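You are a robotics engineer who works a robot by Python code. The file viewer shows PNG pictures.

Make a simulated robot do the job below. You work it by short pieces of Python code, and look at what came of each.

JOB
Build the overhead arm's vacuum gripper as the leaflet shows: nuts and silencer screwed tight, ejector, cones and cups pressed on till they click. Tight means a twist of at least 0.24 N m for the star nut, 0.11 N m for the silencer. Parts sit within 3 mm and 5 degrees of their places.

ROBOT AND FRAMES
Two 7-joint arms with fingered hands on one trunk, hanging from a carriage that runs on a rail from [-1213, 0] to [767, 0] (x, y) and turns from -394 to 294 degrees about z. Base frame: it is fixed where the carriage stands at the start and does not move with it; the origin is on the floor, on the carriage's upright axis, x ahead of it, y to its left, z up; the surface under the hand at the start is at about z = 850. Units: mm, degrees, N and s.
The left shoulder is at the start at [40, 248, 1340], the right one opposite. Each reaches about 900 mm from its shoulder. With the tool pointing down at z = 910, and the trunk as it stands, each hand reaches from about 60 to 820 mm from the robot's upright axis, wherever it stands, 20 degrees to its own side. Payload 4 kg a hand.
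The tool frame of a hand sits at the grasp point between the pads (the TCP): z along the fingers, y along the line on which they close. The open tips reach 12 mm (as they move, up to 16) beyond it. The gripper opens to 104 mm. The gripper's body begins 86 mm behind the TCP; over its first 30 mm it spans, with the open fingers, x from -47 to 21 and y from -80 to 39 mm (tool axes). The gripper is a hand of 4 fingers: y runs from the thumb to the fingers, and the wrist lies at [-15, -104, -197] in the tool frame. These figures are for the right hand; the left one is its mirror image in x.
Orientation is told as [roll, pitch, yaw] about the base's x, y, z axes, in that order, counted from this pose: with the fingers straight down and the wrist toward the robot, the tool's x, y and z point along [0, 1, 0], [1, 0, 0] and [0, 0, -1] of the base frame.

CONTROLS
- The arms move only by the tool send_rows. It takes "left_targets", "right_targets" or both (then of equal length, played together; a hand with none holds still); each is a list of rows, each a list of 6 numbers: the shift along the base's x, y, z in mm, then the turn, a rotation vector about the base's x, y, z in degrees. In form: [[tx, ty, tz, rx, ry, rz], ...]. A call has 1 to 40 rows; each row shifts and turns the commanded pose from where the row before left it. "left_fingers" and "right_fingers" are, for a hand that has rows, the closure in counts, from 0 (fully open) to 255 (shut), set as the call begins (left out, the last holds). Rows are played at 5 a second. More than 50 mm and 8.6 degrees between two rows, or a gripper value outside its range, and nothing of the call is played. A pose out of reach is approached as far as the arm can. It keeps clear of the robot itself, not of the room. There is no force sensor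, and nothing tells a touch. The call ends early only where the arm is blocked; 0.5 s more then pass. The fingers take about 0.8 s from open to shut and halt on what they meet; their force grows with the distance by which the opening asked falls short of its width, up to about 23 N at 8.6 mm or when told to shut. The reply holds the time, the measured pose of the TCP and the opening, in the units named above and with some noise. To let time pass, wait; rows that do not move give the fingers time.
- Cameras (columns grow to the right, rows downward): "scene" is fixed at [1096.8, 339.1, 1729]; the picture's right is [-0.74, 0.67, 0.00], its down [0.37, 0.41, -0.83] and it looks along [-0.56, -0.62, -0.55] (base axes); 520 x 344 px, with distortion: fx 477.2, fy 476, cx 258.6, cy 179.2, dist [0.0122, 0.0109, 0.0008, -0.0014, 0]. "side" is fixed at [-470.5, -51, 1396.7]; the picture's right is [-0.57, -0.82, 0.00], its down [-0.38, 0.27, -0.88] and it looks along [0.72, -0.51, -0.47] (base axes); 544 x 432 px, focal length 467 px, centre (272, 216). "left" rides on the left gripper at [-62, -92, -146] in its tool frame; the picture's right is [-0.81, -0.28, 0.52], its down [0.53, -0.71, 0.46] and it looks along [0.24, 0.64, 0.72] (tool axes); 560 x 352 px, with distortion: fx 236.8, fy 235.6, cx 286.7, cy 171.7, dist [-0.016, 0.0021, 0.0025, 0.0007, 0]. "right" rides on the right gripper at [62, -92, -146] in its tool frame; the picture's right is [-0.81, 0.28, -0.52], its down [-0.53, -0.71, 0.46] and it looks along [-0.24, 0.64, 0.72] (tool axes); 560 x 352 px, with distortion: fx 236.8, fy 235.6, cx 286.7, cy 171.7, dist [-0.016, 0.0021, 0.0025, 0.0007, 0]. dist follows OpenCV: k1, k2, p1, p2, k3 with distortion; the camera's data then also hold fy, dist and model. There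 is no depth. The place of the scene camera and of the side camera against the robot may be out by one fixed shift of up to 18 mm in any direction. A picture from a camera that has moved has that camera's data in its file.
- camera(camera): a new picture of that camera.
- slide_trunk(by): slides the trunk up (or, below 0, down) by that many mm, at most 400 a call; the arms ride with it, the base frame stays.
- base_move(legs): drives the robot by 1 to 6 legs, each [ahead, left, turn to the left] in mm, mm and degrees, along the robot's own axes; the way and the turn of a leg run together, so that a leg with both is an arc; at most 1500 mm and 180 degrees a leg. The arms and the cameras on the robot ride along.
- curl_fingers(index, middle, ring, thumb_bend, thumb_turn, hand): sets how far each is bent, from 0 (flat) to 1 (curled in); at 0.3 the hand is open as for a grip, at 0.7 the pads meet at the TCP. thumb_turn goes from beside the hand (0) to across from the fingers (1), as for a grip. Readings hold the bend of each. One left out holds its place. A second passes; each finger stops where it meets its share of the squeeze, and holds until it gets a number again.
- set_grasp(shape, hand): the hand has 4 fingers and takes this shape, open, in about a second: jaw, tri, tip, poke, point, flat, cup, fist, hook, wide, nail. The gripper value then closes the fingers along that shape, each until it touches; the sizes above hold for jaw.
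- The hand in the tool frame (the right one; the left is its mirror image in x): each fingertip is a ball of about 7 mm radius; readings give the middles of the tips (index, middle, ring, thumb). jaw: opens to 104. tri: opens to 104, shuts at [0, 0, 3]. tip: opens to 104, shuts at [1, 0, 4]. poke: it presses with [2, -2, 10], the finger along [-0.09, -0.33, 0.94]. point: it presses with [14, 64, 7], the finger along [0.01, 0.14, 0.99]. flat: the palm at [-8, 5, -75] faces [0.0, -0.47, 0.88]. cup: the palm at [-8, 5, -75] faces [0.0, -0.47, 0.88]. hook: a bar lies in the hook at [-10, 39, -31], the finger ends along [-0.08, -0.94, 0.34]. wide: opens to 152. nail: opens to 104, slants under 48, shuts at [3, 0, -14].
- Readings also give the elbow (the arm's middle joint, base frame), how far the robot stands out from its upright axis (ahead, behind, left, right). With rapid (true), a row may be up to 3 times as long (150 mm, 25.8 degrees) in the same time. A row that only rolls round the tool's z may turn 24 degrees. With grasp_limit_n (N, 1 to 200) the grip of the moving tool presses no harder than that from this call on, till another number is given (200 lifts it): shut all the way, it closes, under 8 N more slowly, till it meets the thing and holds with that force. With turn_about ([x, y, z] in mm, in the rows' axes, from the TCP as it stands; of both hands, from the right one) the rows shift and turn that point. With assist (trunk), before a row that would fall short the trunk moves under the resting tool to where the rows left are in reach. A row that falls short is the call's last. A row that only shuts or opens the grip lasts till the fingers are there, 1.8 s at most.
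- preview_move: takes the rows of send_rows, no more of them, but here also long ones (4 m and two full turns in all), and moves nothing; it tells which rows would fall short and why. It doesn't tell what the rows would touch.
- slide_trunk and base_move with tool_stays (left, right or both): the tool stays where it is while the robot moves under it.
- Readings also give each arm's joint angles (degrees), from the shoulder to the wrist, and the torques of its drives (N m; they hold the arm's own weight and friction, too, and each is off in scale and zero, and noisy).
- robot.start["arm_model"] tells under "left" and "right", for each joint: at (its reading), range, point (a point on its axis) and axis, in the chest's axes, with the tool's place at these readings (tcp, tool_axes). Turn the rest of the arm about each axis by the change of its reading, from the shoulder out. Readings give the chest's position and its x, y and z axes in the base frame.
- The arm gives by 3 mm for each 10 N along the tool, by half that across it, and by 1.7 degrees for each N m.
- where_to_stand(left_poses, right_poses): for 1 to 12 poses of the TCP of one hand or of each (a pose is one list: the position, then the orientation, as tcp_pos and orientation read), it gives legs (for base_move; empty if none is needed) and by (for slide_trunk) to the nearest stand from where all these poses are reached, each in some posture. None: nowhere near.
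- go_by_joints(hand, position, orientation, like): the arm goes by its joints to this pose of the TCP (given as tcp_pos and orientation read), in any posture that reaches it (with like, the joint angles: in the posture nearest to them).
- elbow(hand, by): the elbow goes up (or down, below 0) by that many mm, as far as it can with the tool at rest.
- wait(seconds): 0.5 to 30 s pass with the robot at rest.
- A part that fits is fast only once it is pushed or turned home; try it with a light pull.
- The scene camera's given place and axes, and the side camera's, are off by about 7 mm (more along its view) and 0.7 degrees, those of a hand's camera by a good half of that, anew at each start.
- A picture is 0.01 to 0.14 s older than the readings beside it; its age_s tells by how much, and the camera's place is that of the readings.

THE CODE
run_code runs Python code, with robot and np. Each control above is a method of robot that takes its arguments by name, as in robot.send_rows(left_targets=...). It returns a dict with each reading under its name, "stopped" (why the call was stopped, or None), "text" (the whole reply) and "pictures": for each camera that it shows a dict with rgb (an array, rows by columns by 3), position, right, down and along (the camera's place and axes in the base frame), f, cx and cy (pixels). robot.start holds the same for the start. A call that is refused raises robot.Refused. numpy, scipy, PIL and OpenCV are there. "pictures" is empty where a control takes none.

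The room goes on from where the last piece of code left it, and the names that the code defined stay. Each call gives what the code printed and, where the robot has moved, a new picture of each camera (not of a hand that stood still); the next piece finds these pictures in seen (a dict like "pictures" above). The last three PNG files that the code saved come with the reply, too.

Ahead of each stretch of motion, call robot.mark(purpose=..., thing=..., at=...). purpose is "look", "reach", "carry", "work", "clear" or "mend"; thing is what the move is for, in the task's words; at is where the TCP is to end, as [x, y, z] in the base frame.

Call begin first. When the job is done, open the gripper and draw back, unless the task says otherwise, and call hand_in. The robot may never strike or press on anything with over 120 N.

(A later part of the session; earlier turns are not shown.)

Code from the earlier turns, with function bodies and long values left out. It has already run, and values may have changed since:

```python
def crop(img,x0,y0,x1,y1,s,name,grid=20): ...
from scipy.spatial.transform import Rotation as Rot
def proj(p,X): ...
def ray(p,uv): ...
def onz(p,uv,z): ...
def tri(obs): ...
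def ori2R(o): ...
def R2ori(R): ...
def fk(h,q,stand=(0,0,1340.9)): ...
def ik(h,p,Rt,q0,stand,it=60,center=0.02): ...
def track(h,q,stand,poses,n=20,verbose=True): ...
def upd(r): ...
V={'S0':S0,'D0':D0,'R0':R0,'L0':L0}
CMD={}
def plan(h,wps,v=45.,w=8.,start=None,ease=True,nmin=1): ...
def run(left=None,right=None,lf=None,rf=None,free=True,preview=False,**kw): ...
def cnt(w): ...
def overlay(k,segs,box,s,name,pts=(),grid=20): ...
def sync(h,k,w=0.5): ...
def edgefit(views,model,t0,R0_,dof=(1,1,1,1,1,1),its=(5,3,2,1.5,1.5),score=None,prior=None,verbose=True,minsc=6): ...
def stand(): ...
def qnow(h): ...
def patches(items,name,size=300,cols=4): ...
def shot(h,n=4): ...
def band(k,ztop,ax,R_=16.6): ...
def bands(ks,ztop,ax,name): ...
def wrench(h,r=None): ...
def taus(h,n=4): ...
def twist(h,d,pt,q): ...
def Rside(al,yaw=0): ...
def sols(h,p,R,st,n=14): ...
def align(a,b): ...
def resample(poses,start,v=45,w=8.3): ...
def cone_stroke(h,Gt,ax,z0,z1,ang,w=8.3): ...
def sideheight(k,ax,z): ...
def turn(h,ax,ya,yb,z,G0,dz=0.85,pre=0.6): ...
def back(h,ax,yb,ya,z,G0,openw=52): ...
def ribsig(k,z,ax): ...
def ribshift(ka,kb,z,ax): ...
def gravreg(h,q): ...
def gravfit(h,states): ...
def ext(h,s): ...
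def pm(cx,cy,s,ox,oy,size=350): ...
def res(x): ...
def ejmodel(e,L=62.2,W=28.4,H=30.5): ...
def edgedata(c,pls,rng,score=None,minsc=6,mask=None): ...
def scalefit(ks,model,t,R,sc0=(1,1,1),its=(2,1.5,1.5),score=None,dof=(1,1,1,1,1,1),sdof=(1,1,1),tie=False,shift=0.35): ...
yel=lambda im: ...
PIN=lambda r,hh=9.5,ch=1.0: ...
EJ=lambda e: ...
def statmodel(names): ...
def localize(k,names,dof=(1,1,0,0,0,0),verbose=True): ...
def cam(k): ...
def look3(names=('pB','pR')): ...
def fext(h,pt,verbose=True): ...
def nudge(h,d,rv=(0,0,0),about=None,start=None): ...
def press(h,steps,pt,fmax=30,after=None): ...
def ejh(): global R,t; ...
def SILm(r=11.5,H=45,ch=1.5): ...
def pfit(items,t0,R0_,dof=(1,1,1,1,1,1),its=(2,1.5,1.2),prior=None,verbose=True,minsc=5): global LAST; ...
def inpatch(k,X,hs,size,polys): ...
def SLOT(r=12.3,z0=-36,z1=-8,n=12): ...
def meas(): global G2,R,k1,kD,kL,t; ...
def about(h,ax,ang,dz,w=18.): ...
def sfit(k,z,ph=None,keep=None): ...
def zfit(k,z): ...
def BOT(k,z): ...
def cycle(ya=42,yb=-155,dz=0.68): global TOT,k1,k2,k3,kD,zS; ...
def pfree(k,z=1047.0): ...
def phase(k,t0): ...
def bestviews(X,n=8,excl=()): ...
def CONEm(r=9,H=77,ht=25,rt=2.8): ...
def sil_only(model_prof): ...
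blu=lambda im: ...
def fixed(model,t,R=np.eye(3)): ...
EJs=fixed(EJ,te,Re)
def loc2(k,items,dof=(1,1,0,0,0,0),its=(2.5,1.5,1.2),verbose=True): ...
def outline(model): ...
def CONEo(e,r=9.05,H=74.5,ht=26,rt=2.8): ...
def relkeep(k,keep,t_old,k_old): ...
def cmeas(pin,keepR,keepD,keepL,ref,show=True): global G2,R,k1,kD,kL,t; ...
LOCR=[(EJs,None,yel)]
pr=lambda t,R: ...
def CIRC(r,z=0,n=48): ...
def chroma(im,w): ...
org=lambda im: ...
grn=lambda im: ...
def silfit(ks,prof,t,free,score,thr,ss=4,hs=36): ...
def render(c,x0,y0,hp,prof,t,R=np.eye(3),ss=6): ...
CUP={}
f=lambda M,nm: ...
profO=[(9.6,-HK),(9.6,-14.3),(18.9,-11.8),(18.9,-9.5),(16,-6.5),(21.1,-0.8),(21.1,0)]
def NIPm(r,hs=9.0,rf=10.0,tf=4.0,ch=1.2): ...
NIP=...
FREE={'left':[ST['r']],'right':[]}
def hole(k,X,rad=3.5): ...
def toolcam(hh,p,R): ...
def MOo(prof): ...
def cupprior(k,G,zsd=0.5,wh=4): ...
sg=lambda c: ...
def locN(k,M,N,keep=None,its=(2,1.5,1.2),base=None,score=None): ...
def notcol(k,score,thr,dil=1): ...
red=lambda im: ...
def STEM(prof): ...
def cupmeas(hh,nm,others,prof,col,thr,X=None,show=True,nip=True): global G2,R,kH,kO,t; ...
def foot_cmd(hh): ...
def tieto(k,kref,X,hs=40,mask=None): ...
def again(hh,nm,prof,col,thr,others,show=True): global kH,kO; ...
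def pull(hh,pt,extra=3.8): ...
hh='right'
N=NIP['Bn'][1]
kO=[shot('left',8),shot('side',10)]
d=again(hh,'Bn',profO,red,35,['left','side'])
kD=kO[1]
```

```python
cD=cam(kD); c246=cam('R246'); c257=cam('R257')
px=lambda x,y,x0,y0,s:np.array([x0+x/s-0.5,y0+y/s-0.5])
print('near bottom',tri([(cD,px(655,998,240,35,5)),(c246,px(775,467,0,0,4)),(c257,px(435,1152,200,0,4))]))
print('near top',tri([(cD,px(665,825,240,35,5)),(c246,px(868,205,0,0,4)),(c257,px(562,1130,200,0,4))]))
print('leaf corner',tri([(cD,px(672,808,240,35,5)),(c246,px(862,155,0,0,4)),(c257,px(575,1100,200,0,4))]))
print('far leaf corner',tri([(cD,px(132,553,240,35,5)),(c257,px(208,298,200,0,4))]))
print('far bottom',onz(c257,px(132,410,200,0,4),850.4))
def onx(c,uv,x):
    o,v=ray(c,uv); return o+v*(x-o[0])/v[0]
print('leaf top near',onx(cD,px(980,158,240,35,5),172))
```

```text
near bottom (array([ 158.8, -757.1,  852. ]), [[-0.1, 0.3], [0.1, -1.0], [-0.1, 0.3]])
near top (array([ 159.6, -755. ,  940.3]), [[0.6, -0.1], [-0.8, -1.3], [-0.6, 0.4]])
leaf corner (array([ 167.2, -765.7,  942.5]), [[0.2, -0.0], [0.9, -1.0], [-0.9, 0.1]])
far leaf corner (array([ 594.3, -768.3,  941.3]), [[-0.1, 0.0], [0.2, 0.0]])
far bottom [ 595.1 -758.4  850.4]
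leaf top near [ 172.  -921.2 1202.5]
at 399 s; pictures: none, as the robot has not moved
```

```python
for hh_ in ('left','right'):
    p,R_,pts,axs=fk(hh_,qnow(hh_),stand()); print(hh_,pts.round(0).tolist(),axs.round(2).tolist())
print(np.linalg.norm(pts[3]-pts[1]),np.linalg.norm(pts[5]-pts[3]))
kS=shot('scene',6)
def sph(c,X,r):
    d=X-c['position']; d/=np.linalg.norm(d); u=np.cross([0,0,1],d); u/=np.linalg.norm(u); v=np.cross(d,u); a=np.linspace(0,2*np.pi,25); return X+r*(np.outer(np.cos(a),u)+np.outer(np.sin(a),v))
def armsegs(c,hh_,q,st):
    p,R_,pts,axs=fk(hh_,q,st); s=1 if hh_=='right' else -1
    return [sph(c,pts[5],55),sph(c,pts[3],65),sph(c,(pts[3]+pts[5])/2,50),sph(c,p+R_@np.array([62*s,-92,-146]),20),sph(c,p+R_@np.array([-12*s,-60,-150]),42),np.array([pts[5]-50*axs[5],pts[5]+50*axs[5]]),np.array([pts[3],pts[5],p])]
overlay(kS,armsegs(cam(kS),'right',qnow('right'),stand())+armsegs(cam(kS),'left',qnow('left'),stand()),(20,20,380,250),4,'a.png')
c=cam('L207'); overlay('L207',armsegs(c,'right',np.array([82, 5, -98, 75, 64, -46, 34.]),stand()),(200,0,400,220),5,'b.png')
c=cam('D251'); overlay('D251',armsegs(c,'left',np.array([76, 22, -122, 113, 19, -64, 102.]),stand())+armsegs(c,'right',np.array([71, 40, -102, 70, 52, -33, 50.]),stand()),(0,0,460,300),3,'c.png')
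```

```text
left [[476.0, -37.0, 1343.0], [548.0, -36.0, 1343.0], [641.0, -64.0, 1342.0], [850.0, -157.0, 1335.0], [860.0, -272.0, 1322.0], [817.0, -506.0, 1293.0], [790.0, -525.0, 1249.0]] [[-1.0, -0.02, 0.0], [0.0, -0.04, 1.0], [-0.96, 0.28, 0.01], [0.02, 0.12, -0.99], [0.18, 0.98, 0.12], [-0.87, 0.1, 0.49], [0.49, 0.35, 0.8]]
right [[123.0, -43.0, 1343.0], [51.0, -44.0, 1343.0], [60.0, -138.0, 1319.0], [113.0, -354.0, 1262.0], [226.0, -380.0, 1250.0], [464.0, -373.0, 1241.0], [481.0, -400.0, 1197.0]] [[-1.0, -0.02, 0.0], [-0.0, 0.25, -0.97], [0.1, -0.96, -0.25], [0.04, -0.24, 0.97], [1.0, 0.03, -0.04], [0.05, -0.84, 0.54], [0.31, -0.51, -0.8]]
325.8937541468603 352.8337472467858
at 399 s; pictures: a.png, b.png, c.png
```

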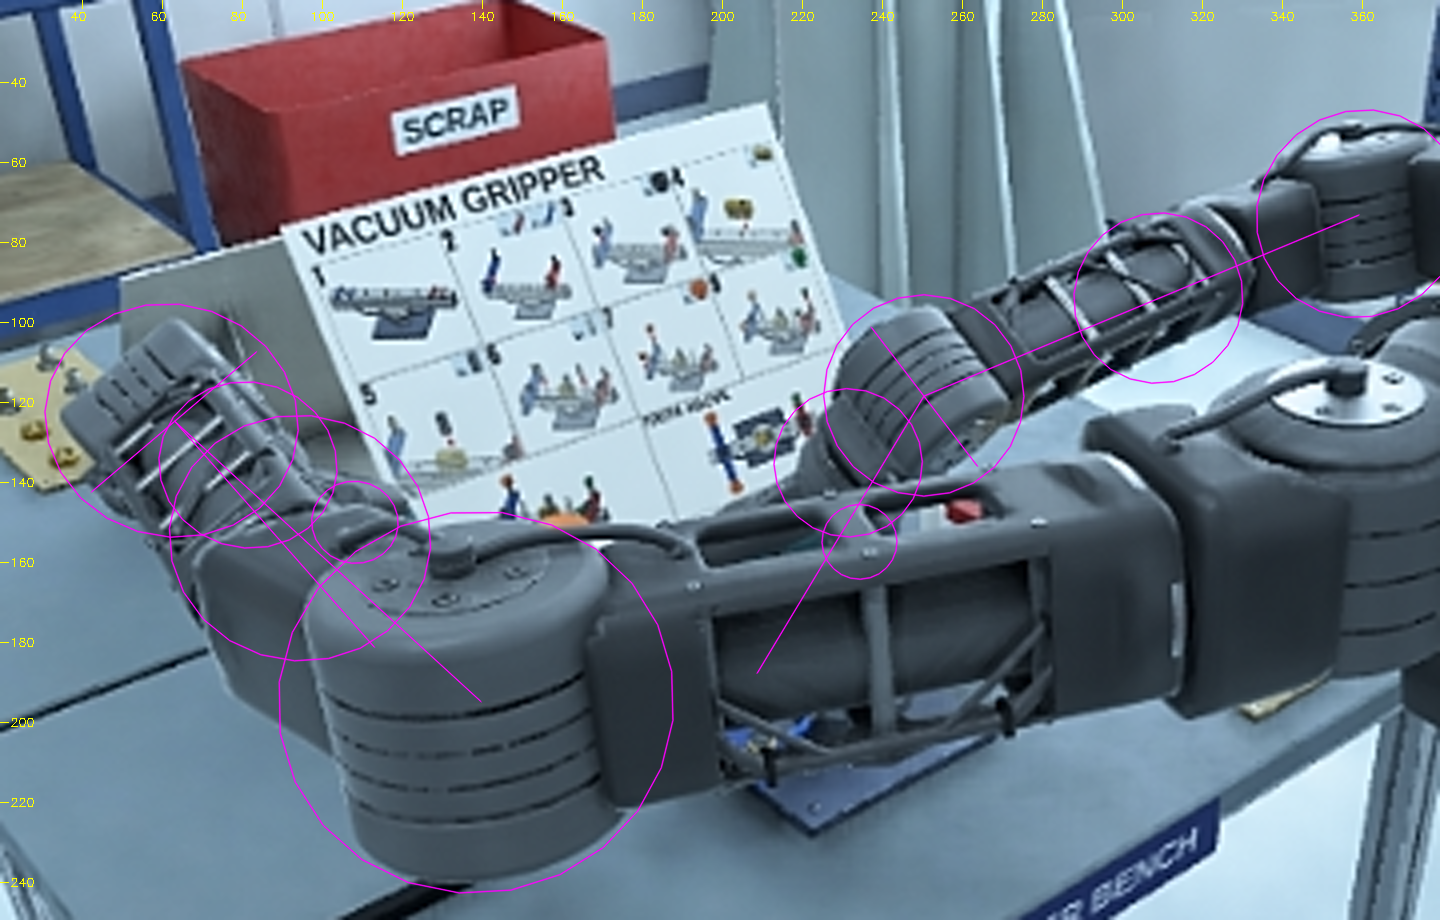

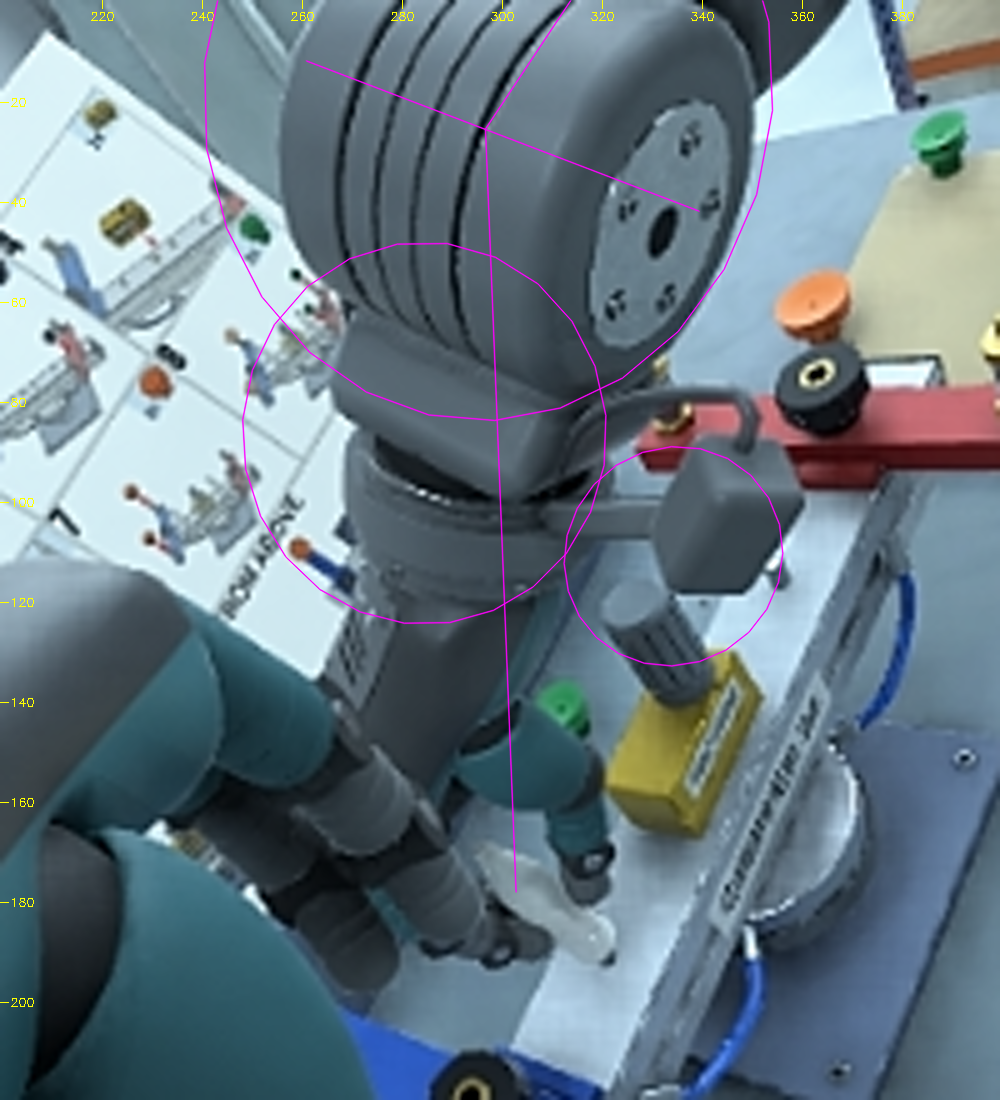

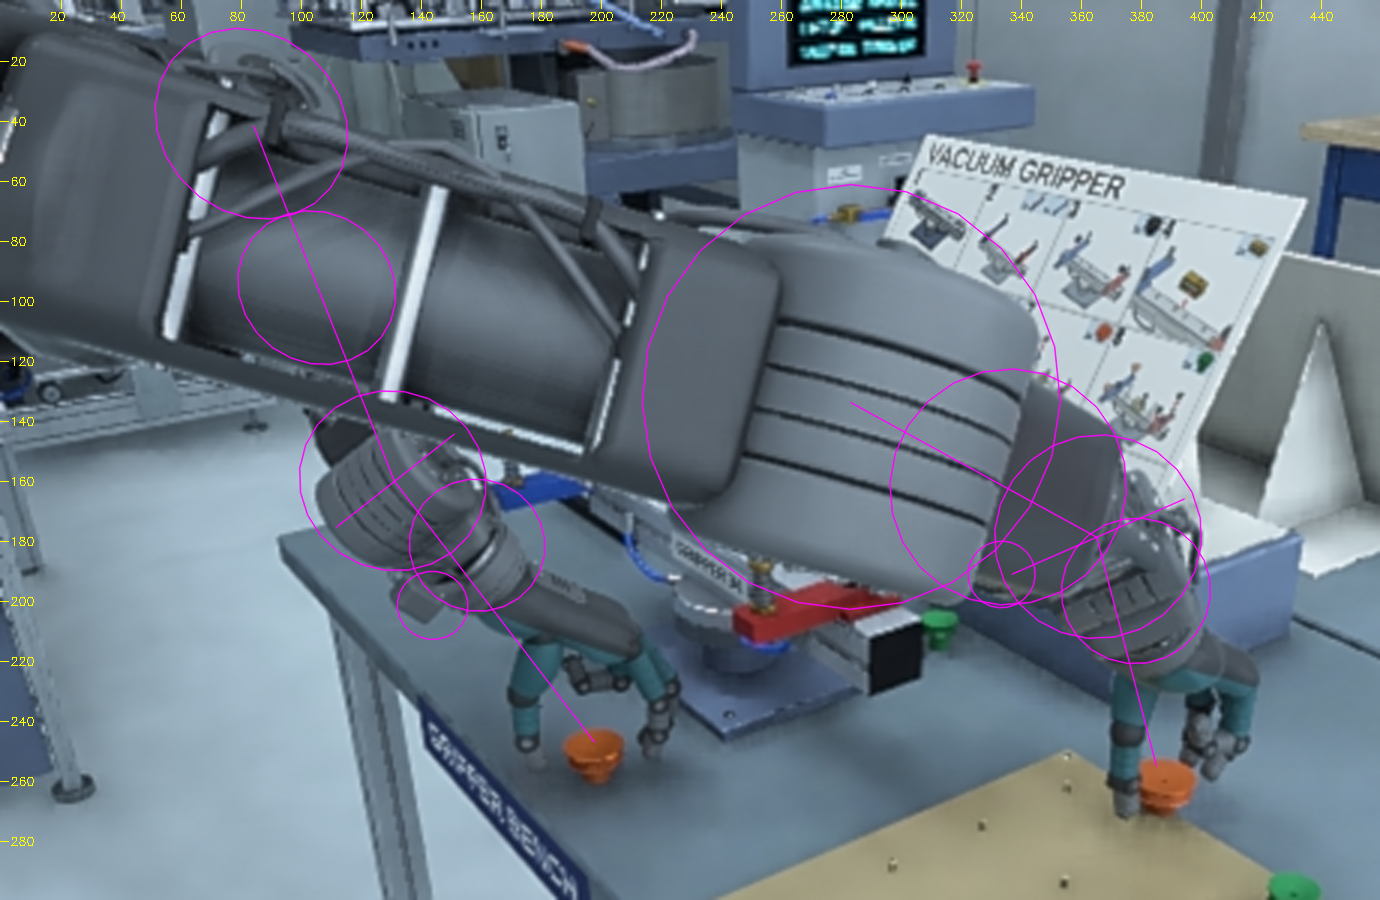

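```python
def handspheres(hh_,op):
    yo=op/2+7
    S=[('tip',9,yo,3.5,7.5),('tip',-9,yo,3.5,7.5),('dip',9,yo+8,-18,9),('dip',-9,yo+8,-18,9),('pip',10,yo+16,-45,10),('pip',-10,yo+16,-45,10),
       ('kn',12,32,-88,13),('kn',-10,32,-90,13),('kn',-31,30,-88,13),('ring',-29,30,-48,10),('ring',-27,8,-45,9),('ring',-25,-4,-65,8),
       ('palm',-29,0,-102,17),('palm',5,0,-102,17),('palm',-29,-35,-118,17),('palm',5,-35,-118,17),
       ('th',0,-yo,2.5,8),('th',0,-yo-8,-22,10),('th',0,-yo-14,-52,13),('th',0,-42,-90,18),
       ('flange',-12,-72,-145,37),('cam',66,-99,-154,22),('cable',45,-100,-172,16),('mount',35,-85,-148,12),('wrist',-15,-104,-197,50)]
    s=1 if hh_=='right' else -1
    return [a[0] for a in S],np.array([[s*a[1],a[2],a[3]] for a in S]),np.array([a[4] for a in S])
def dbox(P,lo,hi): return np.linalg.norm(np.maximum(0,np.maximum(np.array(lo)-P,P-np.array(hi))),axis=1)
def dcyl(P,x,y,r,z0,z1): return np.hypot(np.maximum(0,np.hypot(P[:,0]-x,P[:,1]-y)-r),np.maximum(0,np.maximum(z0-P[:,2],P[:,2]-z1)))
def dleaf(P):
    a=np.array([-766,942.]);b=np.array([-921,1203.]); Q=P[:,1:]-a; u=np.clip(Q@(b-a)/((b-a)@(b-a)),0,1); d=np.linalg.norm(Q-u[:,None]*(b-a),axis=1)
    return np.hypot(d,np.maximum(0,np.maximum(167-P[:,0],P[:,0]-595)))
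OBS={'plinth':lambda P:dbox(P,[159,-930,850],[596,-756,941]),'leaflet':dleaf,'beam':lambda P:dbox(P,[165,-581,929],[592,-539,969]),'base':lambda P:dbox(P,[300,-630,850],[456,-490,865]),'column':lambda P:dcyl(P,378,-560,48,850,930),
 'ej':lambda P:dbox(P,[346,-575,969],[410,-545,1000]),'sil':lambda P:dcyl(P,361,-560,12.5,1000,1047),'cB':lambda P:dcyl(P,463,-560,9,969,1044),'cR':lambda P:dcyl(P,293,-560,9,969,1044),
 'red':lambda P:dbox(P,[208,-652,969],[236,-469,984]),'blue':lambda P:dbox(P,[518,-690,969],[547,-430,984]),'nutR':lambda P:dcyl(P,222.8,-560,23,984,1008),'nutB':lambda P:dcyl(P,532,-560,23,984,1008),
 'Rf':lambda P:dcyl(P,222,-635,10,984,1031),'Rn':lambda P:dcyl(P,222,-486,10,984,1031),'Of':lambda P:dcyl(P,534,-670,21,1000,1047),'On':lambda P:dcyl(P,531.5,-450,21,1000,1047)}
def clear(hh_,p,R_,op,q=None,st=None,n=3,skip=()):
    nm,P,r=handspheres(hh_,op); P=p+P@R_.T
    if q is not None:
        pts=fk(hh_,q,st or stand())[2]; u=np.linspace(0.12,1,9)[:,None]; P=np.vstack([P,pts[5]+(pts[4]-pts[5])*u,pts[3][None]]); r=np.r_[r,[46]*9,65]; nm=nm+['fore']*9+['elbow']
    out=[]
    for o,f in OBS.items():
        if o in skip: continue
        d=f(P)-r; i=d.argmin(); out.append((round(float(d[i])),o,nm[i]))
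    return sorted(out)[:n]
def lean(yaw,a,b=0):
    "tool at yaw, leaned by a about the closing axis (tool y) and by b about tool x"
    return ori2R([0,0,yaw])@Rot.from_rotvec(np.radians([b,a,0])).as_matrix()
G1=CUP['G1']; st=stand()
for hh_,yaws,sgn in (('left',(-200,-190,-180,-170,-160,-150,-140),1),('right',(-50,-40,-30,-20,0,20,30),1)):
    q0=qnow(hh_)
    for yaw in yaws:
        for a in (0,6,12,18):
            R_=lean(yaw,a if hh_=='left' else -a)
            if (R_@np.array([0,0,-1]))[1]<-1e-6: R_=lean(yaw,-a if hh_=='left' else a)
            p=G1-[0,0,6.5]-R_@np.array([0,0,3.2]); q,e=ik(hh_,p,R_,q0,st,120)
            print(hh_,yaw,a,'ik',round(e),np.round(q).astype(int).tolist(),clear(hh_,p,R_,44,q))
```

```text
left -200 0 ik 112 [66, -8, -75, 9, 108, -68, -108] [(9, 'plinth', 'ring'), (15, 'leaflet', 'flange'), (27, 'cB', 'fore')]
left -200 6 ik 95 [64, -9, -56, 8, 89, -66, -112] [(15, 'plinth', 'ring'), (23, 'cB', 'fore'), (26, 'leaflet', 'ring')]
left -200 12 ik 80 [63, -2, -70, 19, 103, -63, -111] [(10, 'cB', 'fore'), (20, 'plinth', 'ring'), (33, 'leaflet', 'ring')]
left -200 18 ik 63 [61, -2, -65, 19, 99, -60, -115] [(3, 'cB', 'fore'), (24, 'plinth', 'th'), (39, 'leaflet', 'ring')]
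left -190 0 ik 97 [65, -7, -70, 9, 104, -63, -100] [(8, 'plinth', 'ring'), (19, 'leaflet', 'ring'), (21, 'cB', 'fore')]
left -190 6 ik 82 [63, -2, -71, 19, 102, -61, -98] [(11, 'cB', 'fore'), (13, 'plinth', 'ring'), (26, 'leaflet', 'ring')]
left -190 12 ik 64 [61, -3, -66, 19, 98, -58, -102] [(6, 'cB', 'fore'), (18, 'plinth', 'ring'), (33, 'leaflet', 'ring')]
left -190 18 ik 47 [60, -3, -60, 19, 93, -54, -107] [(0, 'cB', 'fore'), (24, 'plinth', 'ring'), (28, 'beam', 'cam')]
left -180 0 ik 85 [63, -2, -72, 19, 103, -60, -86] [(3, 'plinth', 'ring'), (10, 'cB', 'fore'), (14, 'leaflet', 'kn')]
left -180 6 ik 67 [62, -3, -68, 19, 98, -56, -90] [(7, 'cB', 'fore'), (8, 'plinth', 'ring'), (24, 'leaflet', 'kn')]
left -180 12 ik 49 [60, -3, -62, 19, 92, -53, -93] [(4, 'cB', 'fore'), (14, 'plinth', 'ring'), (21, 'ej', 'cam')]
left -180 18 ik 31 [59, -3, -56, 21, 85, -49, -96] [(-1, 'cB', 'fore'), (6, 'ej', 'cam'), (15, 'beam', 'cam')]
left -170 0 ik 70 [62, -3, -68, 19, 98, -55, -78] [(-2, 'plinth', 'ring'), (6, 'cB', 'fore'), (10, 'leaflet', 'kn')]
left -170 6 ik 52 [61, -4, -64, 19, 92, -51, -80] [(3, 'plinth', 'ring'), (5, 'cB', 'fore'), (20, 'leaflet', 'kn')]
left -170 12 ik 34 [60, -4, -59, 20, 85, -47, -82] [(4, 'cB', 'fore'), (6, 'ej', 'cam'), (9, 'plinth', 'ring')]
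left -170 18 ik 14 [58, -6, -50, 19, 75, -44, -86] [(-10, 'ej', 'cam'), (3, 'cB', 'fore'), (6, 'sil', 'cam')]
left -160 0 ik 55 [61, -3, -65, 19, 92, -50, -68] [(-6, 'plinth', 'ring'), (4, 'cB', 'fore'), (7, 'leaflet', 'kn')]
left -160 6 ik 37 [60, -4, -62, 20, 85, -46, -69] [(-1, 'plinth', 'ring'), (5, 'cB', 'fore'), (12, 'ej', 'cam')]
left -160 12 ik 19 [59, -5, -56, 19, 76, -43, -71] [(-5, 'ej', 'cam'), (-3, 'sil', 'cam'), (5, 'plinth', 'ring')]
left -160 18 ik 0 [58, -6, -50, 19, 68, -39, -72] [(-21, 'ej', 'cam'), (-17, 'sil', 'cam'), (7, 'beam', 'cam')]
left -150 0 ik 40 [60, -4, -64, 20, 86, -45, -56] [(-8, 'plinth', 'ring'), (4, 'cB', 'fore'), (5, 'leaflet', 'kn')]
left -150 6 ik 23 [60, -5, -60, 19, 78, -41, -57] [(-4, 'plinth', 'ring'), (-1, 'sil', 'cam'), (4, 'ej', 'cam')]
left -150 12 ik 2 [62, -10, -47, 10, 65, -37, -63] [(-11, 'ej', 'cam'), (-11, 'sil', 'cam'), (1, 'plinth', 'ring')]
left -150 18 ik 0 [56, -2, -59, 30, 58, -35, -46] [(-19, 'ej', 'cam'), (-14, 'sil', 'cam'), (7, 'beam', 'cam')]
left -140 0 ik 25 [60, -5, -62, 19, 78, -41, -44] [(-10, 'plinth', 'ring'), (4, 'leaflet', 'kn'), (8, 'cB', 'fore')]
left -140 6 ik 6 [63, -12, -50, 7, 67, -36, -51] [(-6, 'plinth', 'ring'), (3, 'ej', 'cam'), (3, 'sil', 'cam')]
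left -140 12 ik 0 [58, -5, -58, 25, 56, -36, -34] [(-1, 'plinth', 'ring'), (0, 'ej', 'cam'), (1, 'sil', 'fore')]
left -140 18 ik 0 [56, -1, -63, 34, 45, -35, -22] [(-15, 'sil', 'fore'), (-6, 'cR', 'cam'), (3, 'plinth', 'ring')]
right -50 0 ik 7 [61, -8, -57, 15, 65, -36, -28] [(-11, 'Rf', 'wrist'), (-10, 'plinth', 'ring'), (4, 'leaflet', 'kn')]
right -50 6 ik 0 [60, -8, -57, 19, 52, -35, -20] [(-7, 'Rf', 'wrist'), (-6, 'plinth', 'ring'), (1, 'cR', 'cam')]
right -50 12 ik 0 [58, -5, -62, 28, 41, -36, -8] [(-3, 'plinth', 'ring'), (2, 'ej', 'cam'), (3, 'Rf', 'wrist')]
right -50 18 ik 0 [56, -4, -65, 32, 30, -37, 0] [(-11, 'ej', 'cam'), (-9, 'cR', 'wrist'), (-7, 'sil', 'cam')]
right -40 0 ik 21 [63, -11, -61, 7, 83, -39, -49] [(-10, 'plinth', 'ring'), (-9, 'Rf', 'wrist'), (4, 'leaflet', 'kn')]
right -40 6 ik 6 [63, -12, -51, 7, 66, -35, -47] [(-11, 'Rf', 'wrist'), (-6, 'plinth', 'ring'), (-3, 'cR', 'cam')]
right -40 12 ik 0 [58, -6, -58, 24, 53, -35, -31] [(-14, 'cR', 'cam'), (-8, 'Rf', 'wrist'), (-1, 'plinth', 'ring')]
right -40 18 ik 0 [56, -3, -63, 32, 42, -35, -19] [(-14, 'cR', 'cam'), (1, 'Rf', 'wrist'), (3, 'plinth', 'ring')]
right -30 0 ik 39 [60, -5, -62, 19, 83, -44, -54] [(-8, 'plinth', 'ring'), (-1, 'Rf', 'wrist'), (5, 'leaflet', 'kn')]
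right -30 6 ik 23 [60, -6, -61, 19, 77, -40, -53] [(-9, 'Rf', 'wrist'), (-4, 'plinth', 'ring'), (7, 'red', 'flange')]
right -30 12 ik 2 [61, -11, -48, 10, 64, -36, -59] [(-13, 'Rf', 'wrist'), (-4, 'cR', 'cam'), (1, 'plinth', 'ring')]
right -30 18 ik 0 [56, -3, -59, 29, 56, -35, -42] [(-18, 'cR', 'cam'), (-12, 'Rf', 'wrist'), (7, 'beam', 'cam')]
right -20 0 ik 54 [64, -11, -59, 4, 91, -49, -75] [(-6, 'Rf', 'cam'), (-6, 'plinth', 'ring'), (7, 'leaflet', 'kn')]
right -20 6 ik 36 [64, -12, -57, 4, 87, -45, -77] [(-2, 'Rf', 'wrist'), (-1, 'plinth', 'ring'), (7, 'nutR', 'cam')]
right -20 12 ik 18 [64, -13, -53, 4, 80, -40, -78] [(-12, 'Rf', 'wrist'), (-3, 'nutR', 'cam'), (4, 'red', 'flange')]
right -20 18 ik 0 [58, -7, -51, 19, 66, -38, -68] [(-17, 'Rf', 'wrist'), (-6, 'nutR', 'cam'), (0, 'red', 'flange')]
right 0 0 ik 85 [61, -3, -65, 19, 95, -60, -84] [(-17, 'Rf', 'cam'), (3, 'plinth', 'ring'), (14, 'leaflet', 'kn')]
right 0 6 ik 67 [61, -4, -64, 19, 92, -55, -87] [(-22, 'Rf', 'cam'), (8, 'plinth', 'ring'), (13, 'red', 'cam')]
right 0 12 ik 48 [60, -3, -61, 22, 89, -50, -89] [(-16, 'Rf', 'cable'), (3, 'red', 'cam'), (13, 'nutR', 'cam')]
right 0 18 ik 29 [63, -11, -51, 4, 87, -48, -104] [(-12, 'Rf', 'mount'), (-8, 'red', 'cam'), (-1, 'nutR', 'cam')]
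right 20 0 ik 115 [63, -2, -71, 20, 100, -69, -99] [(9, 'plinth', 'ring'), (15, 'leaflet', 'flange'), (18, 'Rf', 'fore')]
right 20 6 ik 96 [65, -10, -66, 4, 100, -67, -112] [(14, 'Rf', 'fore'), (15, 'plinth', 'ring'), (21, 'red', 'cam')]
right 20 12 ik 78 [65, -10, -64, 4, 100, -64, -116] [(9, 'Rf', 'fore'), (11, 'red', 'cam'), (20, 'plinth', 'ring')]
right 20 18 ik 62 [60, -3, -62, 19, 96, -59, -113] [(5, 'Rf', 'fore'), (8, 'red', 'cam'), (24, 'plinth', 'th')]
right 30 0 ik 130 [64, -1, -72, 24, 100, -70, -106] [(4, 'leaflet', 'wrist'), (7, 'plinth', 'th'), (25, 'Rf', 'fore')]
right 30 6 ik 111 [66, -10, -69, 4, 102, -72, -119] [(12, 'plinth', 'th'), (18, 'leaflet', 'flange'), (19, 'Rf', 'fore')]
right 30 12 ik 92 [65, -8, -67, 8, 101, -67, -122] [(15, 'Rf', 'fore'), (17, 'plinth', 'th'), (25, 'red', 'cam')]
right 30 18 ik 79 [62, -3, -66, 19, 100, -64, -121] [(10, 'Rf', 'fore'), (19, 'plinth', 'th'), (20, 'red', 'cam')]
at 399 s; pictures: none, as the robot has not moved
```

```python
def gpose(yaw,a,b=0,top=G1):
    R_=lean(yaw,a,b); return top-[0,0,6.8]-R_@np.array([0,-0.3,3.2]),R_
print((lean(20,10)@np.array([0,0,-1])))
for th in (30,40):
    st2=(300.,-89.+th,1338.)
    for yaw in (15,22,28,34):
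        for a in (-6,-9,-12):
            p,R_=gpose(yaw,a if (lean(yaw,a)@np.array([0,0,-1]))[1]>0 else -a); q,e=ik('right',p,R_,np.array([75,30,-95,60,100,-50,-60.]),st2,150)
            cl=sorted(sum([clear('right',p+[0,0,z],R_,44) for z in (0,20,40,60,80,120)],[])); seen_=[];o=[]
            for c_ in cl:
                if c_[1:] not in seen_: seen_.append(c_[1:]); o.append(c_)
            print(th,yaw,a,'ik',round(e),np.round(q).astype(int).tolist(),o[:4],[c_ for c_ in clear('right',p,R_,44,q,st2,n=17) if c_[2]=='fore'][:1])
p,R_=gpose(26,9); print(p,R2ori(R_),R_@np.array([0,0,-1]))
```

```text
[ 0.1 -0.2  1. ]
30 15 -6 ik 0 [41, 34, -32, 49, 83, -70, -88] [(4, 'Rf', 'cam'), (14, 'plinth', 'ring'), (15, 'red', 'cam'), (24, 'leaflet', 'ring')] [(93, 'Rn', 'fore')]
30 15 -9 ik 0 [39, 36, -32, 53, 83, -67, -88] [(1, 'Rf', 'cam'), (11, 'red', 'cam'), (16, 'plinth', 'ring'), (26, 'leaflet', 'ring')] [(94, 'Rn', 'fore')]
30 15 -12 ik 0 [36, 37, -31, 57, 83, -64, -88] [(-1, 'Rf', 'cam'), (7, 'red', 'cam'), (19, 'plinth', 'ring'), (26, 'plinth', 'th')] [(94, 'Rn', 'fore')]
30 22 -6 ik 0 [45, 32, -33, 42, 83, -75, -97] [(16, 'plinth', 'ring'), (19, 'Rf', 'cam'), (20, 'plinth', 'th'), (23, 'red', 'cam')] [(67, 'nutR', 'fore')]
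30 22 -9 ik 0 [42, 34, -32, 47, 84, -72, -97] [(15, 'Rf', 'cam'), (17, 'red', 'cam'), (18, 'plinth', 'ring'), (22, 'plinth', 'th')] [(65, 'nutR', 'fore')]
30 22 -12 ik 0 [39, 35, -31, 52, 84, -69, -97] [(13, 'Rf', 'cam'), (13, 'red', 'cam'), (21, 'plinth', 'ring'), (23, 'plinth', 'th')] [(94, 'Rn', 'fore')]
30 28 -6 ik 0 [48, 30, -33, 35, 83, -78, -105] [(14, 'plinth', 'th'), (20, 'leaflet', 'flange'), (24, 'leaflet', 'th'), (31, 'Rf', 'cam')] [(29, 'Rf', 'fore')]
30 28 -9 ik 0 [45, 32, -33, 42, 84, -76, -104] [(16, 'plinth', 'th'), (25, 'leaflet', 'flange'), (26, 'leaflet', 'th'), (26, 'red', 'cam')] [(27, 'Rf', 'fore')]
30 28 -12 ik 0 [42, 34, -32, 47, 85, -73, -104] [(19, 'plinth', 'th'), (22, 'red', 'cam'), (26, 'Rf', 'cam'), (29, 'leaflet', 'th')] [(25, 'Rf', 'fore')]
30 34 -6 ik 0 [53, 26, -32, 26, 80, -82, -113] [(10, 'plinth', 'th'), (14, 'leaflet', 'wrist'), (20, 'leaflet', 'th'), (42, 'red', 'cam')] [(30, 'Rf', 'fore')]
30 34 -9 ik 0 [49, 30, -33, 35, 83, -80, -112] [(12, 'plinth', 'th'), (19, 'leaflet', 'flange'), (22, 'leaflet', 'th'), (37, 'red', 'cam')] [(29, 'Rf', 'fore')]
30 34 -12 ik 0 [45, 32, -33, 41, 84, -77, -111] [(14, 'plinth', 'th'), (24, 'leaflet', 'th'), (25, 'leaflet', 'flange'), (32, 'red', 'cam')] [(28, 'Rf', 'fore')]
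40 15 -6 ik 0 [24, 48, -21, 63, 89, -67, -84] [(4, 'Rf', 'cam'), (14, 'plinth', 'ring'), (15, 'red', 'cam'), (24, 'leaflet', 'ring')] [(109, 'Rn', 'fore')]
40 15 -9 ik 0 [21, 49, -20, 66, 88, -63, -84] [(1, 'Rf', 'cam'), (11, 'red', 'cam'), (16, 'plinth', 'ring'), (26, 'leaflet', 'ring')] [(109, 'Rn', 'fore')]
40 15 -12 ik 0 [19, 50, -19, 69, 88, -60, -85] [(-1, 'Rf', 'cam'), (7, 'red', 'cam'), (19, 'plinth', 'ring'), (26, 'plinth', 'th')] [(108, 'Rn', 'fore')]
40 22 -6 ik 0 [28, 47, -23, 58, 89, -72, -92] [(16, 'plinth', 'ring'), (19, 'Rf', 'cam'), (20, 'plinth', 'th'), (23, 'red', 'cam')] [(74, 'nutR', 'fore')]
40 22 -9 ik 0 [25, 48, -21, 62, 89, -69, -92] [(15, 'Rf', 'cam'), (17, 'red', 'cam'), (18, 'plinth', 'ring'), (22, 'plinth', 'th')] [(109, 'Rn', 'fore')]
40 22 -12 ik 0 [22, 48, -19, 65, 89, -66, -93] [(13, 'Rf', 'cam'), (13, 'red', 'cam'), (21, 'plinth', 'ring'), (23, 'plinth', 'th')] [(108, 'Rn', 'fore')]
40 28 -6 ik 0 [31, 46, -25, 54, 90, -76, -98] [(14, 'plinth', 'th'), (20, 'leaflet', 'flange'), (24, 'leaflet', 'th'), (31, 'Rf', 'cam')] [(75, 'nutR', 'fore')]
40 28 -9 ik 0 [28, 47, -23, 58, 90, -73, -99] [(16, 'plinth', 'th'), (25, 'leaflet', 'flange'), (26, 'leaflet', 'th'), (26, 'red', 'cam')] [(74, 'nutR', 'fore')]
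40 28 -12 ik 0 [25, 47, -20, 61, 90, -71, -99] [(19, 'plinth', 'th'), (22, 'red', 'cam'), (26, 'Rf', 'cam'), (29, 'leaflet', 'th')] [(72, 'nutR', 'fore')]
40 34 -6 ik 0 [35, 44, -27, 49, 90, -80, -105] [(10, 'plinth', 'th'), (14, 'leaflet', 'wrist'), (20, 'leaflet', 'th'), (42, 'red', 'cam')] [(34, 'Rf', 'fore')]
40 34 -9 ik 0 [32, 46, -25, 54, 90, -77, -105] [(12, 'plinth', 'th'), (19, 'leaflet', 'flange'), (22, 'leaflet', 'th'), (37, 'red', 'cam')] [(34, 'Rf', 'fore')]
40 34 -12 ik 0 [28, 46, -22, 57, 91, -75, -106] [(14, 'plinth', 'th'), (24, 'leaflet', 'th'), (25, 'leaflet', 'flange'), (32, 'red', 'cam')] [(32, 'Rf', 'fore')]
[ 313.5 -714.6  872. ] [ 9.  0. 26.] [ 0.1 -0.1  1. ]
at 399 s; pictures: none, as the robot has not moved
```

```python
for p,y in (([430,-455,1130],-130),([420,-470,1125],-125),([410,-480,1120],-125),([410,-480,1120],-135)):
    c=toolcam('left',p,ori2R([0,0,y])); print(p,y,[(proj(c,X)[0].round().tolist(),np.linalg.norm(c['position']-X).round()) for X in (NIP['Rf'][1],NIP['Rn'][1],G1)])
pg,Rg=gpose(26.5,-10); print(pg,R2ori(Rg))
print(robot.where_to_stand(right_poses=[list(pg)+list(R2ori(Rg)),list(pg+[0,0,240])+list(R2ori(Rg)),[222,-635,1045,-10,0,-45],[-91,-646,880,0,0,-90],[222,-486,1045,0,0,-60]],left_poses=[[410,-480,1120,0,0,-128]])['text'])
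qR=track('right',qnow('right'),stand(),[([525,-456,1090],[0,0,-56]),([420,-580,1120],[-3,0,-35]),([325,-680,1120],[-6,0,-15])])
qL=track('left',qnow('left'),stand(),[([560,-520,1135],[0,0,-138]),([410,-480,1120],[0,0,-128])])
for th in (10,20,30,35):
    st2=(300.,-89.+th,1338.); qR,e1=ik('right',np.array([325,-680,1120.]),ori2R([-6,0,-15]),qR,st2,60); qL,e2=ik('left',np.array([410,-480,1120.]),ori2R([0,0,-128]),qL,st2,60); print(th,qR.round(),round(e1),qL.round(),round(e2),fk('left',qL,st2)[2][3],fk('right',qR,st2)[2][3])
q=track('right',qR,st2,[(pg+[0,0,180],Rg),(pg,Rg),(pg+[0,0,220],Rg),([222,-635,1070],[-10,0,-45]),([222,-635,1045],[-10,0,-45]),([100,-640,1090],[0,0,-70]),([-91,-646,880],[0,0,-90]),([100,-540,1090],[0,0,-70]),([222,-486,1045],[0,0,-60])])
```

```text
[430, -455, 1130] -130 [([295.0, 95.0], np.float64(440.0)), ([377.0, 94.0], np.float64(360.0)), ([285.0, 170.0], np.float64(561.0))]
[420, -470, 1125] -125 [([309.0, 91.0], np.float64(418.0)), ([399.0, 97.0], np.float64(339.0)), ([294.0, 167.0], np.float64(543.0))]
[410, -480, 1120] -125 [([309.0, 94.0], np.float64(404.0)), ([403.0, 101.0], np.float64(326.0)), ([294.0, 171.0], np.float64(531.0))]
[410, -480, 1120] -135 [([287.0, 106.0], np.float64(412.0)), ([376.0, 101.0], np.float64(337.0)), ([280.0, 185.0], np.float64(534.0))]
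[ 313.  -713.6  872. ] [-10.    0.   26.5]
legs: [[-1.0, -69.3, 0.0], [0.0, 0.0, 30.0]]
by: -100.0
[525, -456, 1090] [  0.   0. -56.] err 0.0 [ 74.  -3. -84.  89.  43. -76.  59.] elbow [ 103.3 -354.3 1258.4]
[420, -580, 1120] [ -3.   0. -35.] err 0.0 [ 75.  11. -74.  80.  62. -64.  12.] elbow [  24.1 -359.4 1265.5]
[325, -680, 1120] [ -6.   0. -15.] err 0.0 [ 73.   9. -60.  55.  79. -68. -40.] elbow [  28.8 -359.5 1264.7]
[560, -520, 1135] [   0.    0. -138.] err 0.0 [ 52.  65. -47. 110.  85. -66. -11.] elbow [ 833.6 -169.7 1262.2]
[410, -480, 1120] [   0.    0. -128.] err 0.0 [ 62.  51. -64. 123.  60. -69.  29.] elbow [ 787.2 -236.  1249.1]
10 [ 69.  27. -57.  72.  77. -69. -31.] 0 [ 68.  37. -69. 114.  62. -69.  24.] 0 [ 772.  -213.1 1245.1] [  -5.4 -391.1 1244.7]
20 [ 63.  44. -53.  85.  78. -68. -25.] 0 [ 72.  24. -73. 105.  65. -67.  18.] 0 [ 751.9 -185.1 1249.4] [ -29.9 -416.5 1241.4]
30 [ 55.  62. -47.  96.  82. -65. -21.] 0 [ 74.  12. -76.  95.  68. -65.  11.] 0 [ 726.1 -155.9 1255.1] [ -49.2 -435.4 1254.8]
35 [ 48.  71. -43. 100.  84. -62. -19.] 0 [ 75.   5. -77.  90.  70. -64.   8.] 0 [ 711.1 -141.5 1258.5] [ -57.2 -441.8 1271.3]
[ 313.  -713.6 1052. ] [-10.   0.  26.] err 0.0 [ 45.  56. -35.  74.  97. -80. -80.] elbow [   5.7 -457.6 1217.6]
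[ 313.  -713.6  872. ] [-10.   0.  26.] err 0.0 [ 35.  41. -28.  53.  87. -73. -99.] elbow [  59.4 -433.7 1145.7]
[ 313.  -713.6 1092. ] [-10.   0.  26.] err 0.0 [ 48.  57. -34.  75.  97. -83. -77.] elbow [   5.4 -462.3 1229.5]
[222, -635, 1070] [-10.   0. -45.] err 0.0 [ 20.  98. -36. 123.  58. -44.  33.] elbow [-130.9 -380.3 1371. ]
[222, -635, 1045] [-10.   0. -45.] err 0.0 [ 21.  95. -40. 122.  54. -43.  35.] elbow [-129.5 -384.1 1355.6]
[100, -640, 1090] [  0.   0. -70.] err 0.0 [ 38. 116. -60. 123.  68. -33.  47.] elbow [-157.9 -307.6 1441.8]
[-91, -646, 880] [  0.   0. -90.] err 0.0 [  45.  103. -101.   95.    9.  -14.  108.] elbow [-158.5 -341.3 1362.9]
[100, -540, 1090] [  0.   0. -70.] err 0.0 [ 42. 130. -69. 141.  53. -30.  63.] elbow [-161.8 -243.8 1482.9]
[222, -486, 1045] [  0.   0. -60.] err 35.6 [ 28. 106. -54. 142.  45. -44.  70.] elbow [-144.2 -353.4 1403.9]
at 399 s; pictures: scene, side
```

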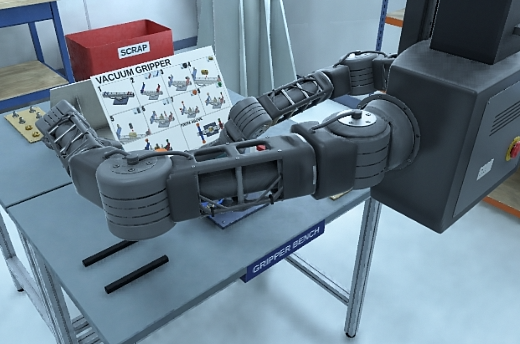

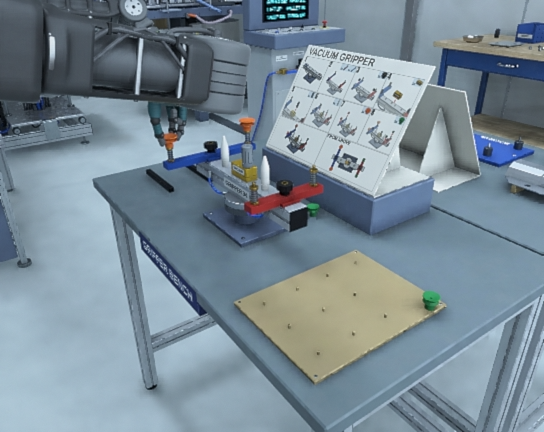

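```python
p,Rc=CMD['right']; p0=p+[0,0,-2.8]
robot.mark(purpose='clear',thing='orange cup',at=[524,-458,1088])
ps=[(p0,Rc),(p0,Rc),(p0+[0,0,8],Rc)]; ps+=plan('right',[([530,-452,1070],[0,0,-57]),([522,-461,1088],[0,0,-55])],v=22,start=ps[-1])
run(right=ps,rf=cnt(60))
kR=shot('right',6); kL=shot('left',8); kD=shot('side',10); kCup2=(kR,kL,kD)
patches([(k,N+[0,0,0],40,[]) for k in (kR,kL,kD)],'b.png',size=420,cols=3)
psR=plan('right',[([430,-570,1120],[-3,0,-37]),([325,-680,1120],[-6,0,-15])],v=40)
psL=[tuple(CMD['left'])]*3+plan('left',[([570,-525,1135],[0,0,-135]),([410,-480,1120],[0,0,-122])],v=42); print(len(psR),len(psL))
robot.mark(purpose='reach',thing='green cup',at=pg.tolist())
r=run(left=psL,right=psR,rf=cnt(46)); FREE['left'].append(r)
```

```text
right at [ 522.7 -461.  1089.6] [0.3, -0.1, -55.0] err [0.7 0.  1.6] [0.09, -0.3, 0.0] w 60.1 q [80, -2, -89, 89, 48, -71, 61] rows 7 t 400.6
9 13
left at [ 409.6 -479.5 1121.2] [0.3, 0.2, -121.9] err [-0.4  0.5  1.2] [0.01, -0.36, 0.1] w 60.3 q [94, 53, -99, 124, 63, -56, 47] rows 13 t 403.6
right at [ 325.1 -680.3 1120.5] [-6.1, -0.1, -14.9] err [ 0.1 -0.3  0.5] [-0.12, -0.07, 0.1] w 45.4 q [80, 12, -74, 55, 91, -62, -40] rows 13 t 403.6
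at 404 s; pictures: scene, right, left, side, b.png
```

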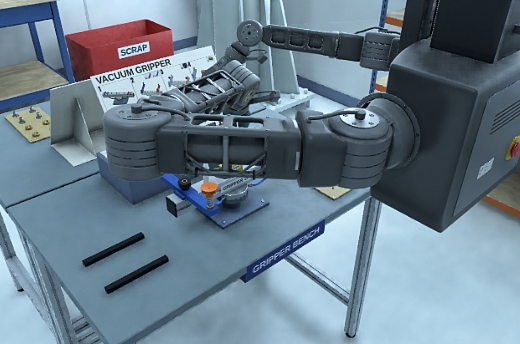

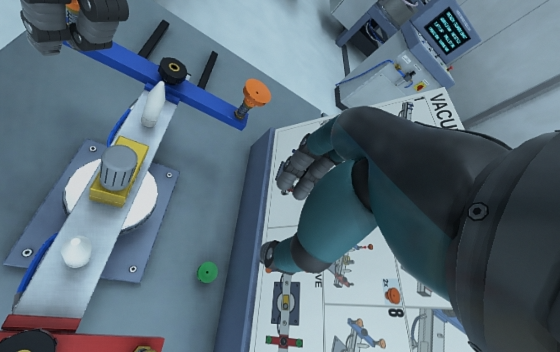

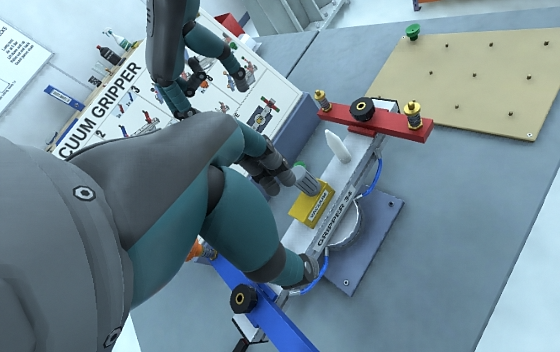

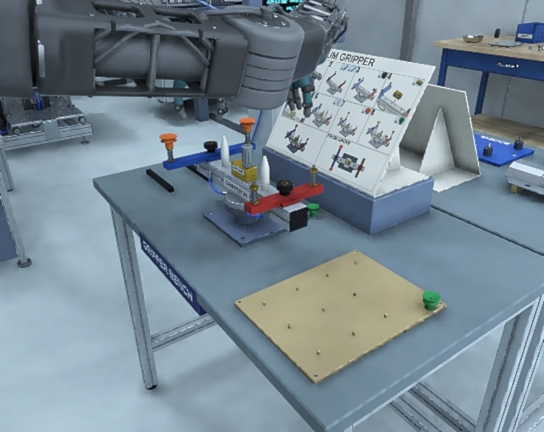

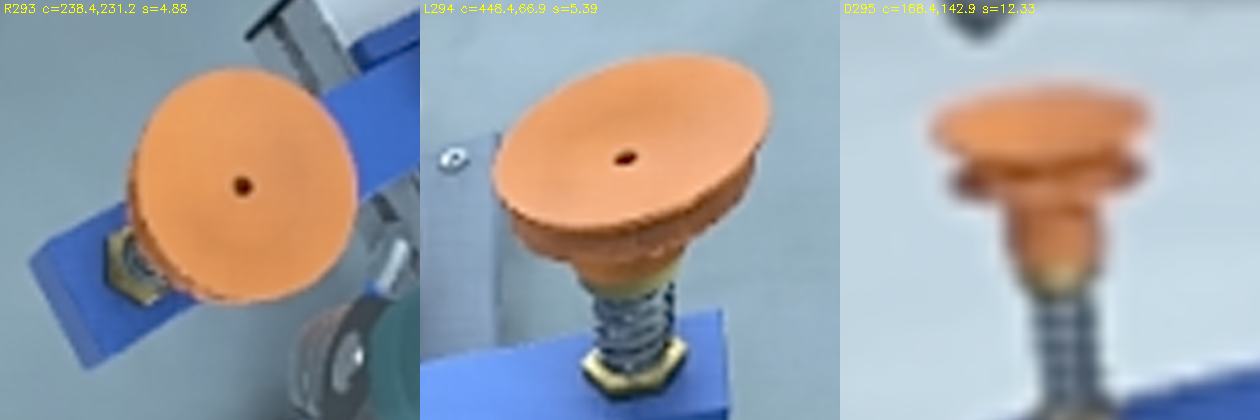

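```python
kR0_=shot('right',6); kL0_=shot('left',8)
robot.mark(purpose='reach',thing='green cup',at=pg.tolist())
r=upd(robot.base_move(legs=[[0,0,30]],tool_stays='both')); print(r['text'])
```

```text
t: 408.4
left_tcp_pos: [408.0, -479.9, 1119.8]
left_orientation: [0.3, 0.2, -122.3]
left_grip_width: 60.3
left_shape: tri
left_bend: [0.47, 0.47, 0.95, 0.47, 1.0]
left_fingertips: [[-8.9, 36.8, 4.8], [8.2, 37.9, 4.5], [24.9, -6.7, -55.8], [0.6, -37.4, 2.7]]
left_joint angles: [92.3, 12.8, -96.4, 96.5, 75.6, -50.1, 27.0]
left_joint torques: [17.32, 0.78, 10.13, -0.48, -0.02, 0.39, -0.07]
left_elbow: [732.8, -165.8, 1355.2]
right_tcp_pos: [321.4, -680.9, 1119.4]
right_orientation: [-6.1, 0.0, -15.5]
right_grip_width: 45.4
right_shape: tri
right_bend: [0.53, 0.52, 0.95, 0.53, 1.0]
right_fingertips: [[9.2, 29.8, 3.4], [-8.5, 29.4, 3.8], [-24.6, -7.5, -56.6], [0.2, -31.0, 3.8]]
right_joint angles: [71.3, 66.2, -70.6, 95.5, 88.4, -55.9, -19.5]
right_joint torques: [12.05, 5.05, 8.77, 2.03, 0.28, 0.88, 0.01]
right_elbow: [-63.3, -438.3, 1308.4]
trunk travel left (down, up): [-467.0, 296.0]
robot x, y, heading: [299.7, 3.1, -59.3]
stands out: [654.0, 94.0, 350.0, 606.0]
chest position: [299.0, 0.4, 1344.9]
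chest axes: [[0.5108, -0.8597, 0.0], [0.8597, 0.5108, 0.0], [0.0, 0.0, 1.0]]
at 408 s; pictures: scene, right, side
```

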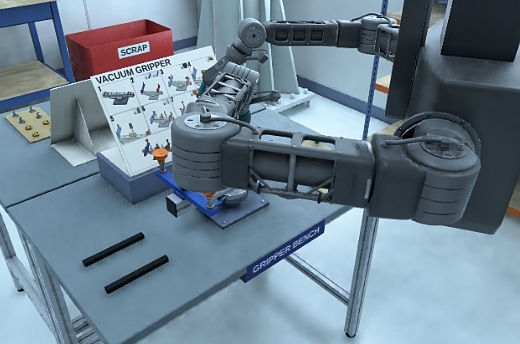

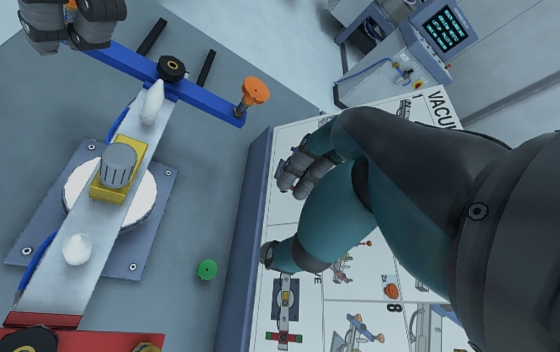

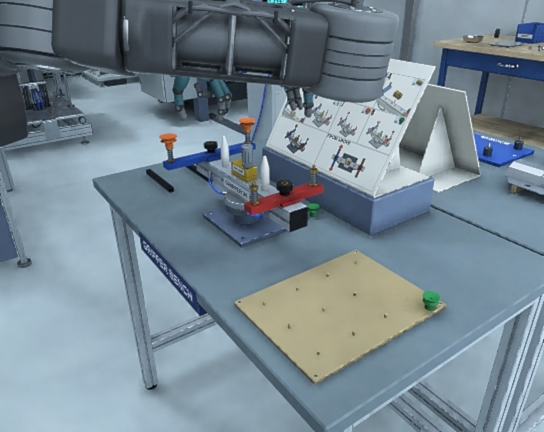

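```python
kR=shot('right',6); kL=shot('left',8); sync('right',kR,1.0); sync('left',kL,1.0)
loc2(kR,LOCR); loc2(kL,[(EJs,None,yel)])
tG,_=edgefit([cam(kR)],CIRC(14.9),G1,np.eye(3),dof=(1,1,0,0,0,0),its=(2,1.5))
ps=plan('right',[(pg+[3,6,190],lean(12,-9)),(pg+[0,0,135],Rg),(pg+[0,0,45],Rg)],v=30)
q=qnow('right')
for p,R_ in ps+[(pg,Rg)]:
    q,e=ik('right',p,R_,q,stand(),40); print(p.round(),R2ori(R_).round(),round(e),clear('right',p,R_,46,q))
r=run(right=ps+[(pg,Rg)],preview=True)
```

```text
R298 camera shift [0.68, -0.14, -0.0] [164]
L299 camera shift [-0.06, 1.11, -0.0] [140]
fit [313.3, -714.18, 875.63] [0.0, 0.0, 0.0] n 47 med 0.11 sd [0.1, 0.13]
[ 321. -685. 1115.] [ -6.  -0. -12.] 0 [(101, 'Rf', 'th'), (120, 'sil', 'tip'), (122, 'cR', 'th')]
[ 319. -694. 1102.] [-7. -0. -4.] 0 [(96, 'Rf', 'th'), (119, 'sil', 'tip'), (125, 'leaflet', 'tip')]
[ 318. -702. 1084.] [-8. -0.  4.] 0 [(91, 'Rf', 'th'), (113, 'leaflet', 'tip'), (114, 'red', 'th')]
[ 316. -707. 1064.] [-9. -0. 11.] 0 [(89, 'Rf', 'th'), (98, 'leaflet', 'th'), (103, 'red', 'th')]
[ 314. -712. 1037.] [-9. -0. 19.] 0 [(78, 'leaflet', 'th'), (86, 'Rf', 'th'), (92, 'plinth', 'th')]
[ 313. -714. 1007.] [-10.   0.  26.] 0 [(57, 'leaflet', 'th'), (61, 'plinth', 'th'), (83, 'Rf', 'th')]
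[ 313. -714.  978.] [-10.   0.  26.] 0 [(37, 'plinth', 'th'), (42, 'leaflet', 'th'), (75, 'Rf', 'th')]
[ 313. -714.  949.] [-10.   0.  26.] 0 [(21, 'plinth', 'th'), (31, 'leaflet', 'th'), (52, 'Rf', 'cam')]
[ 313. -714.  927.] [-10.   0.  26.] 0 [(20, 'plinth', 'th'), (29, 'leaflet', 'th'), (37, 'Rf', 'cam')]
[ 313. -714.  917.] [-10.   0.  26.] 0 [(19, 'plinth', 'th'), (29, 'leaflet', 'th'), (31, 'Rf', 'cam')]
[ 313. -714.  872.] [-10.   0.  26.] 0 [(18, 'plinth', 'th'), (22, 'red', 'cam'), (24, 'Rf', 'cam')]
every row is in reach
right fingertips at the last pose, as now bent (base frame): [[337.0, -694.0, 867.0], [345.0, -709.0, 870.0], [314.0, -731.0, 932.0], [286.0, -728.0, 869.0]]
at 408 s; pictures: scene, side
```

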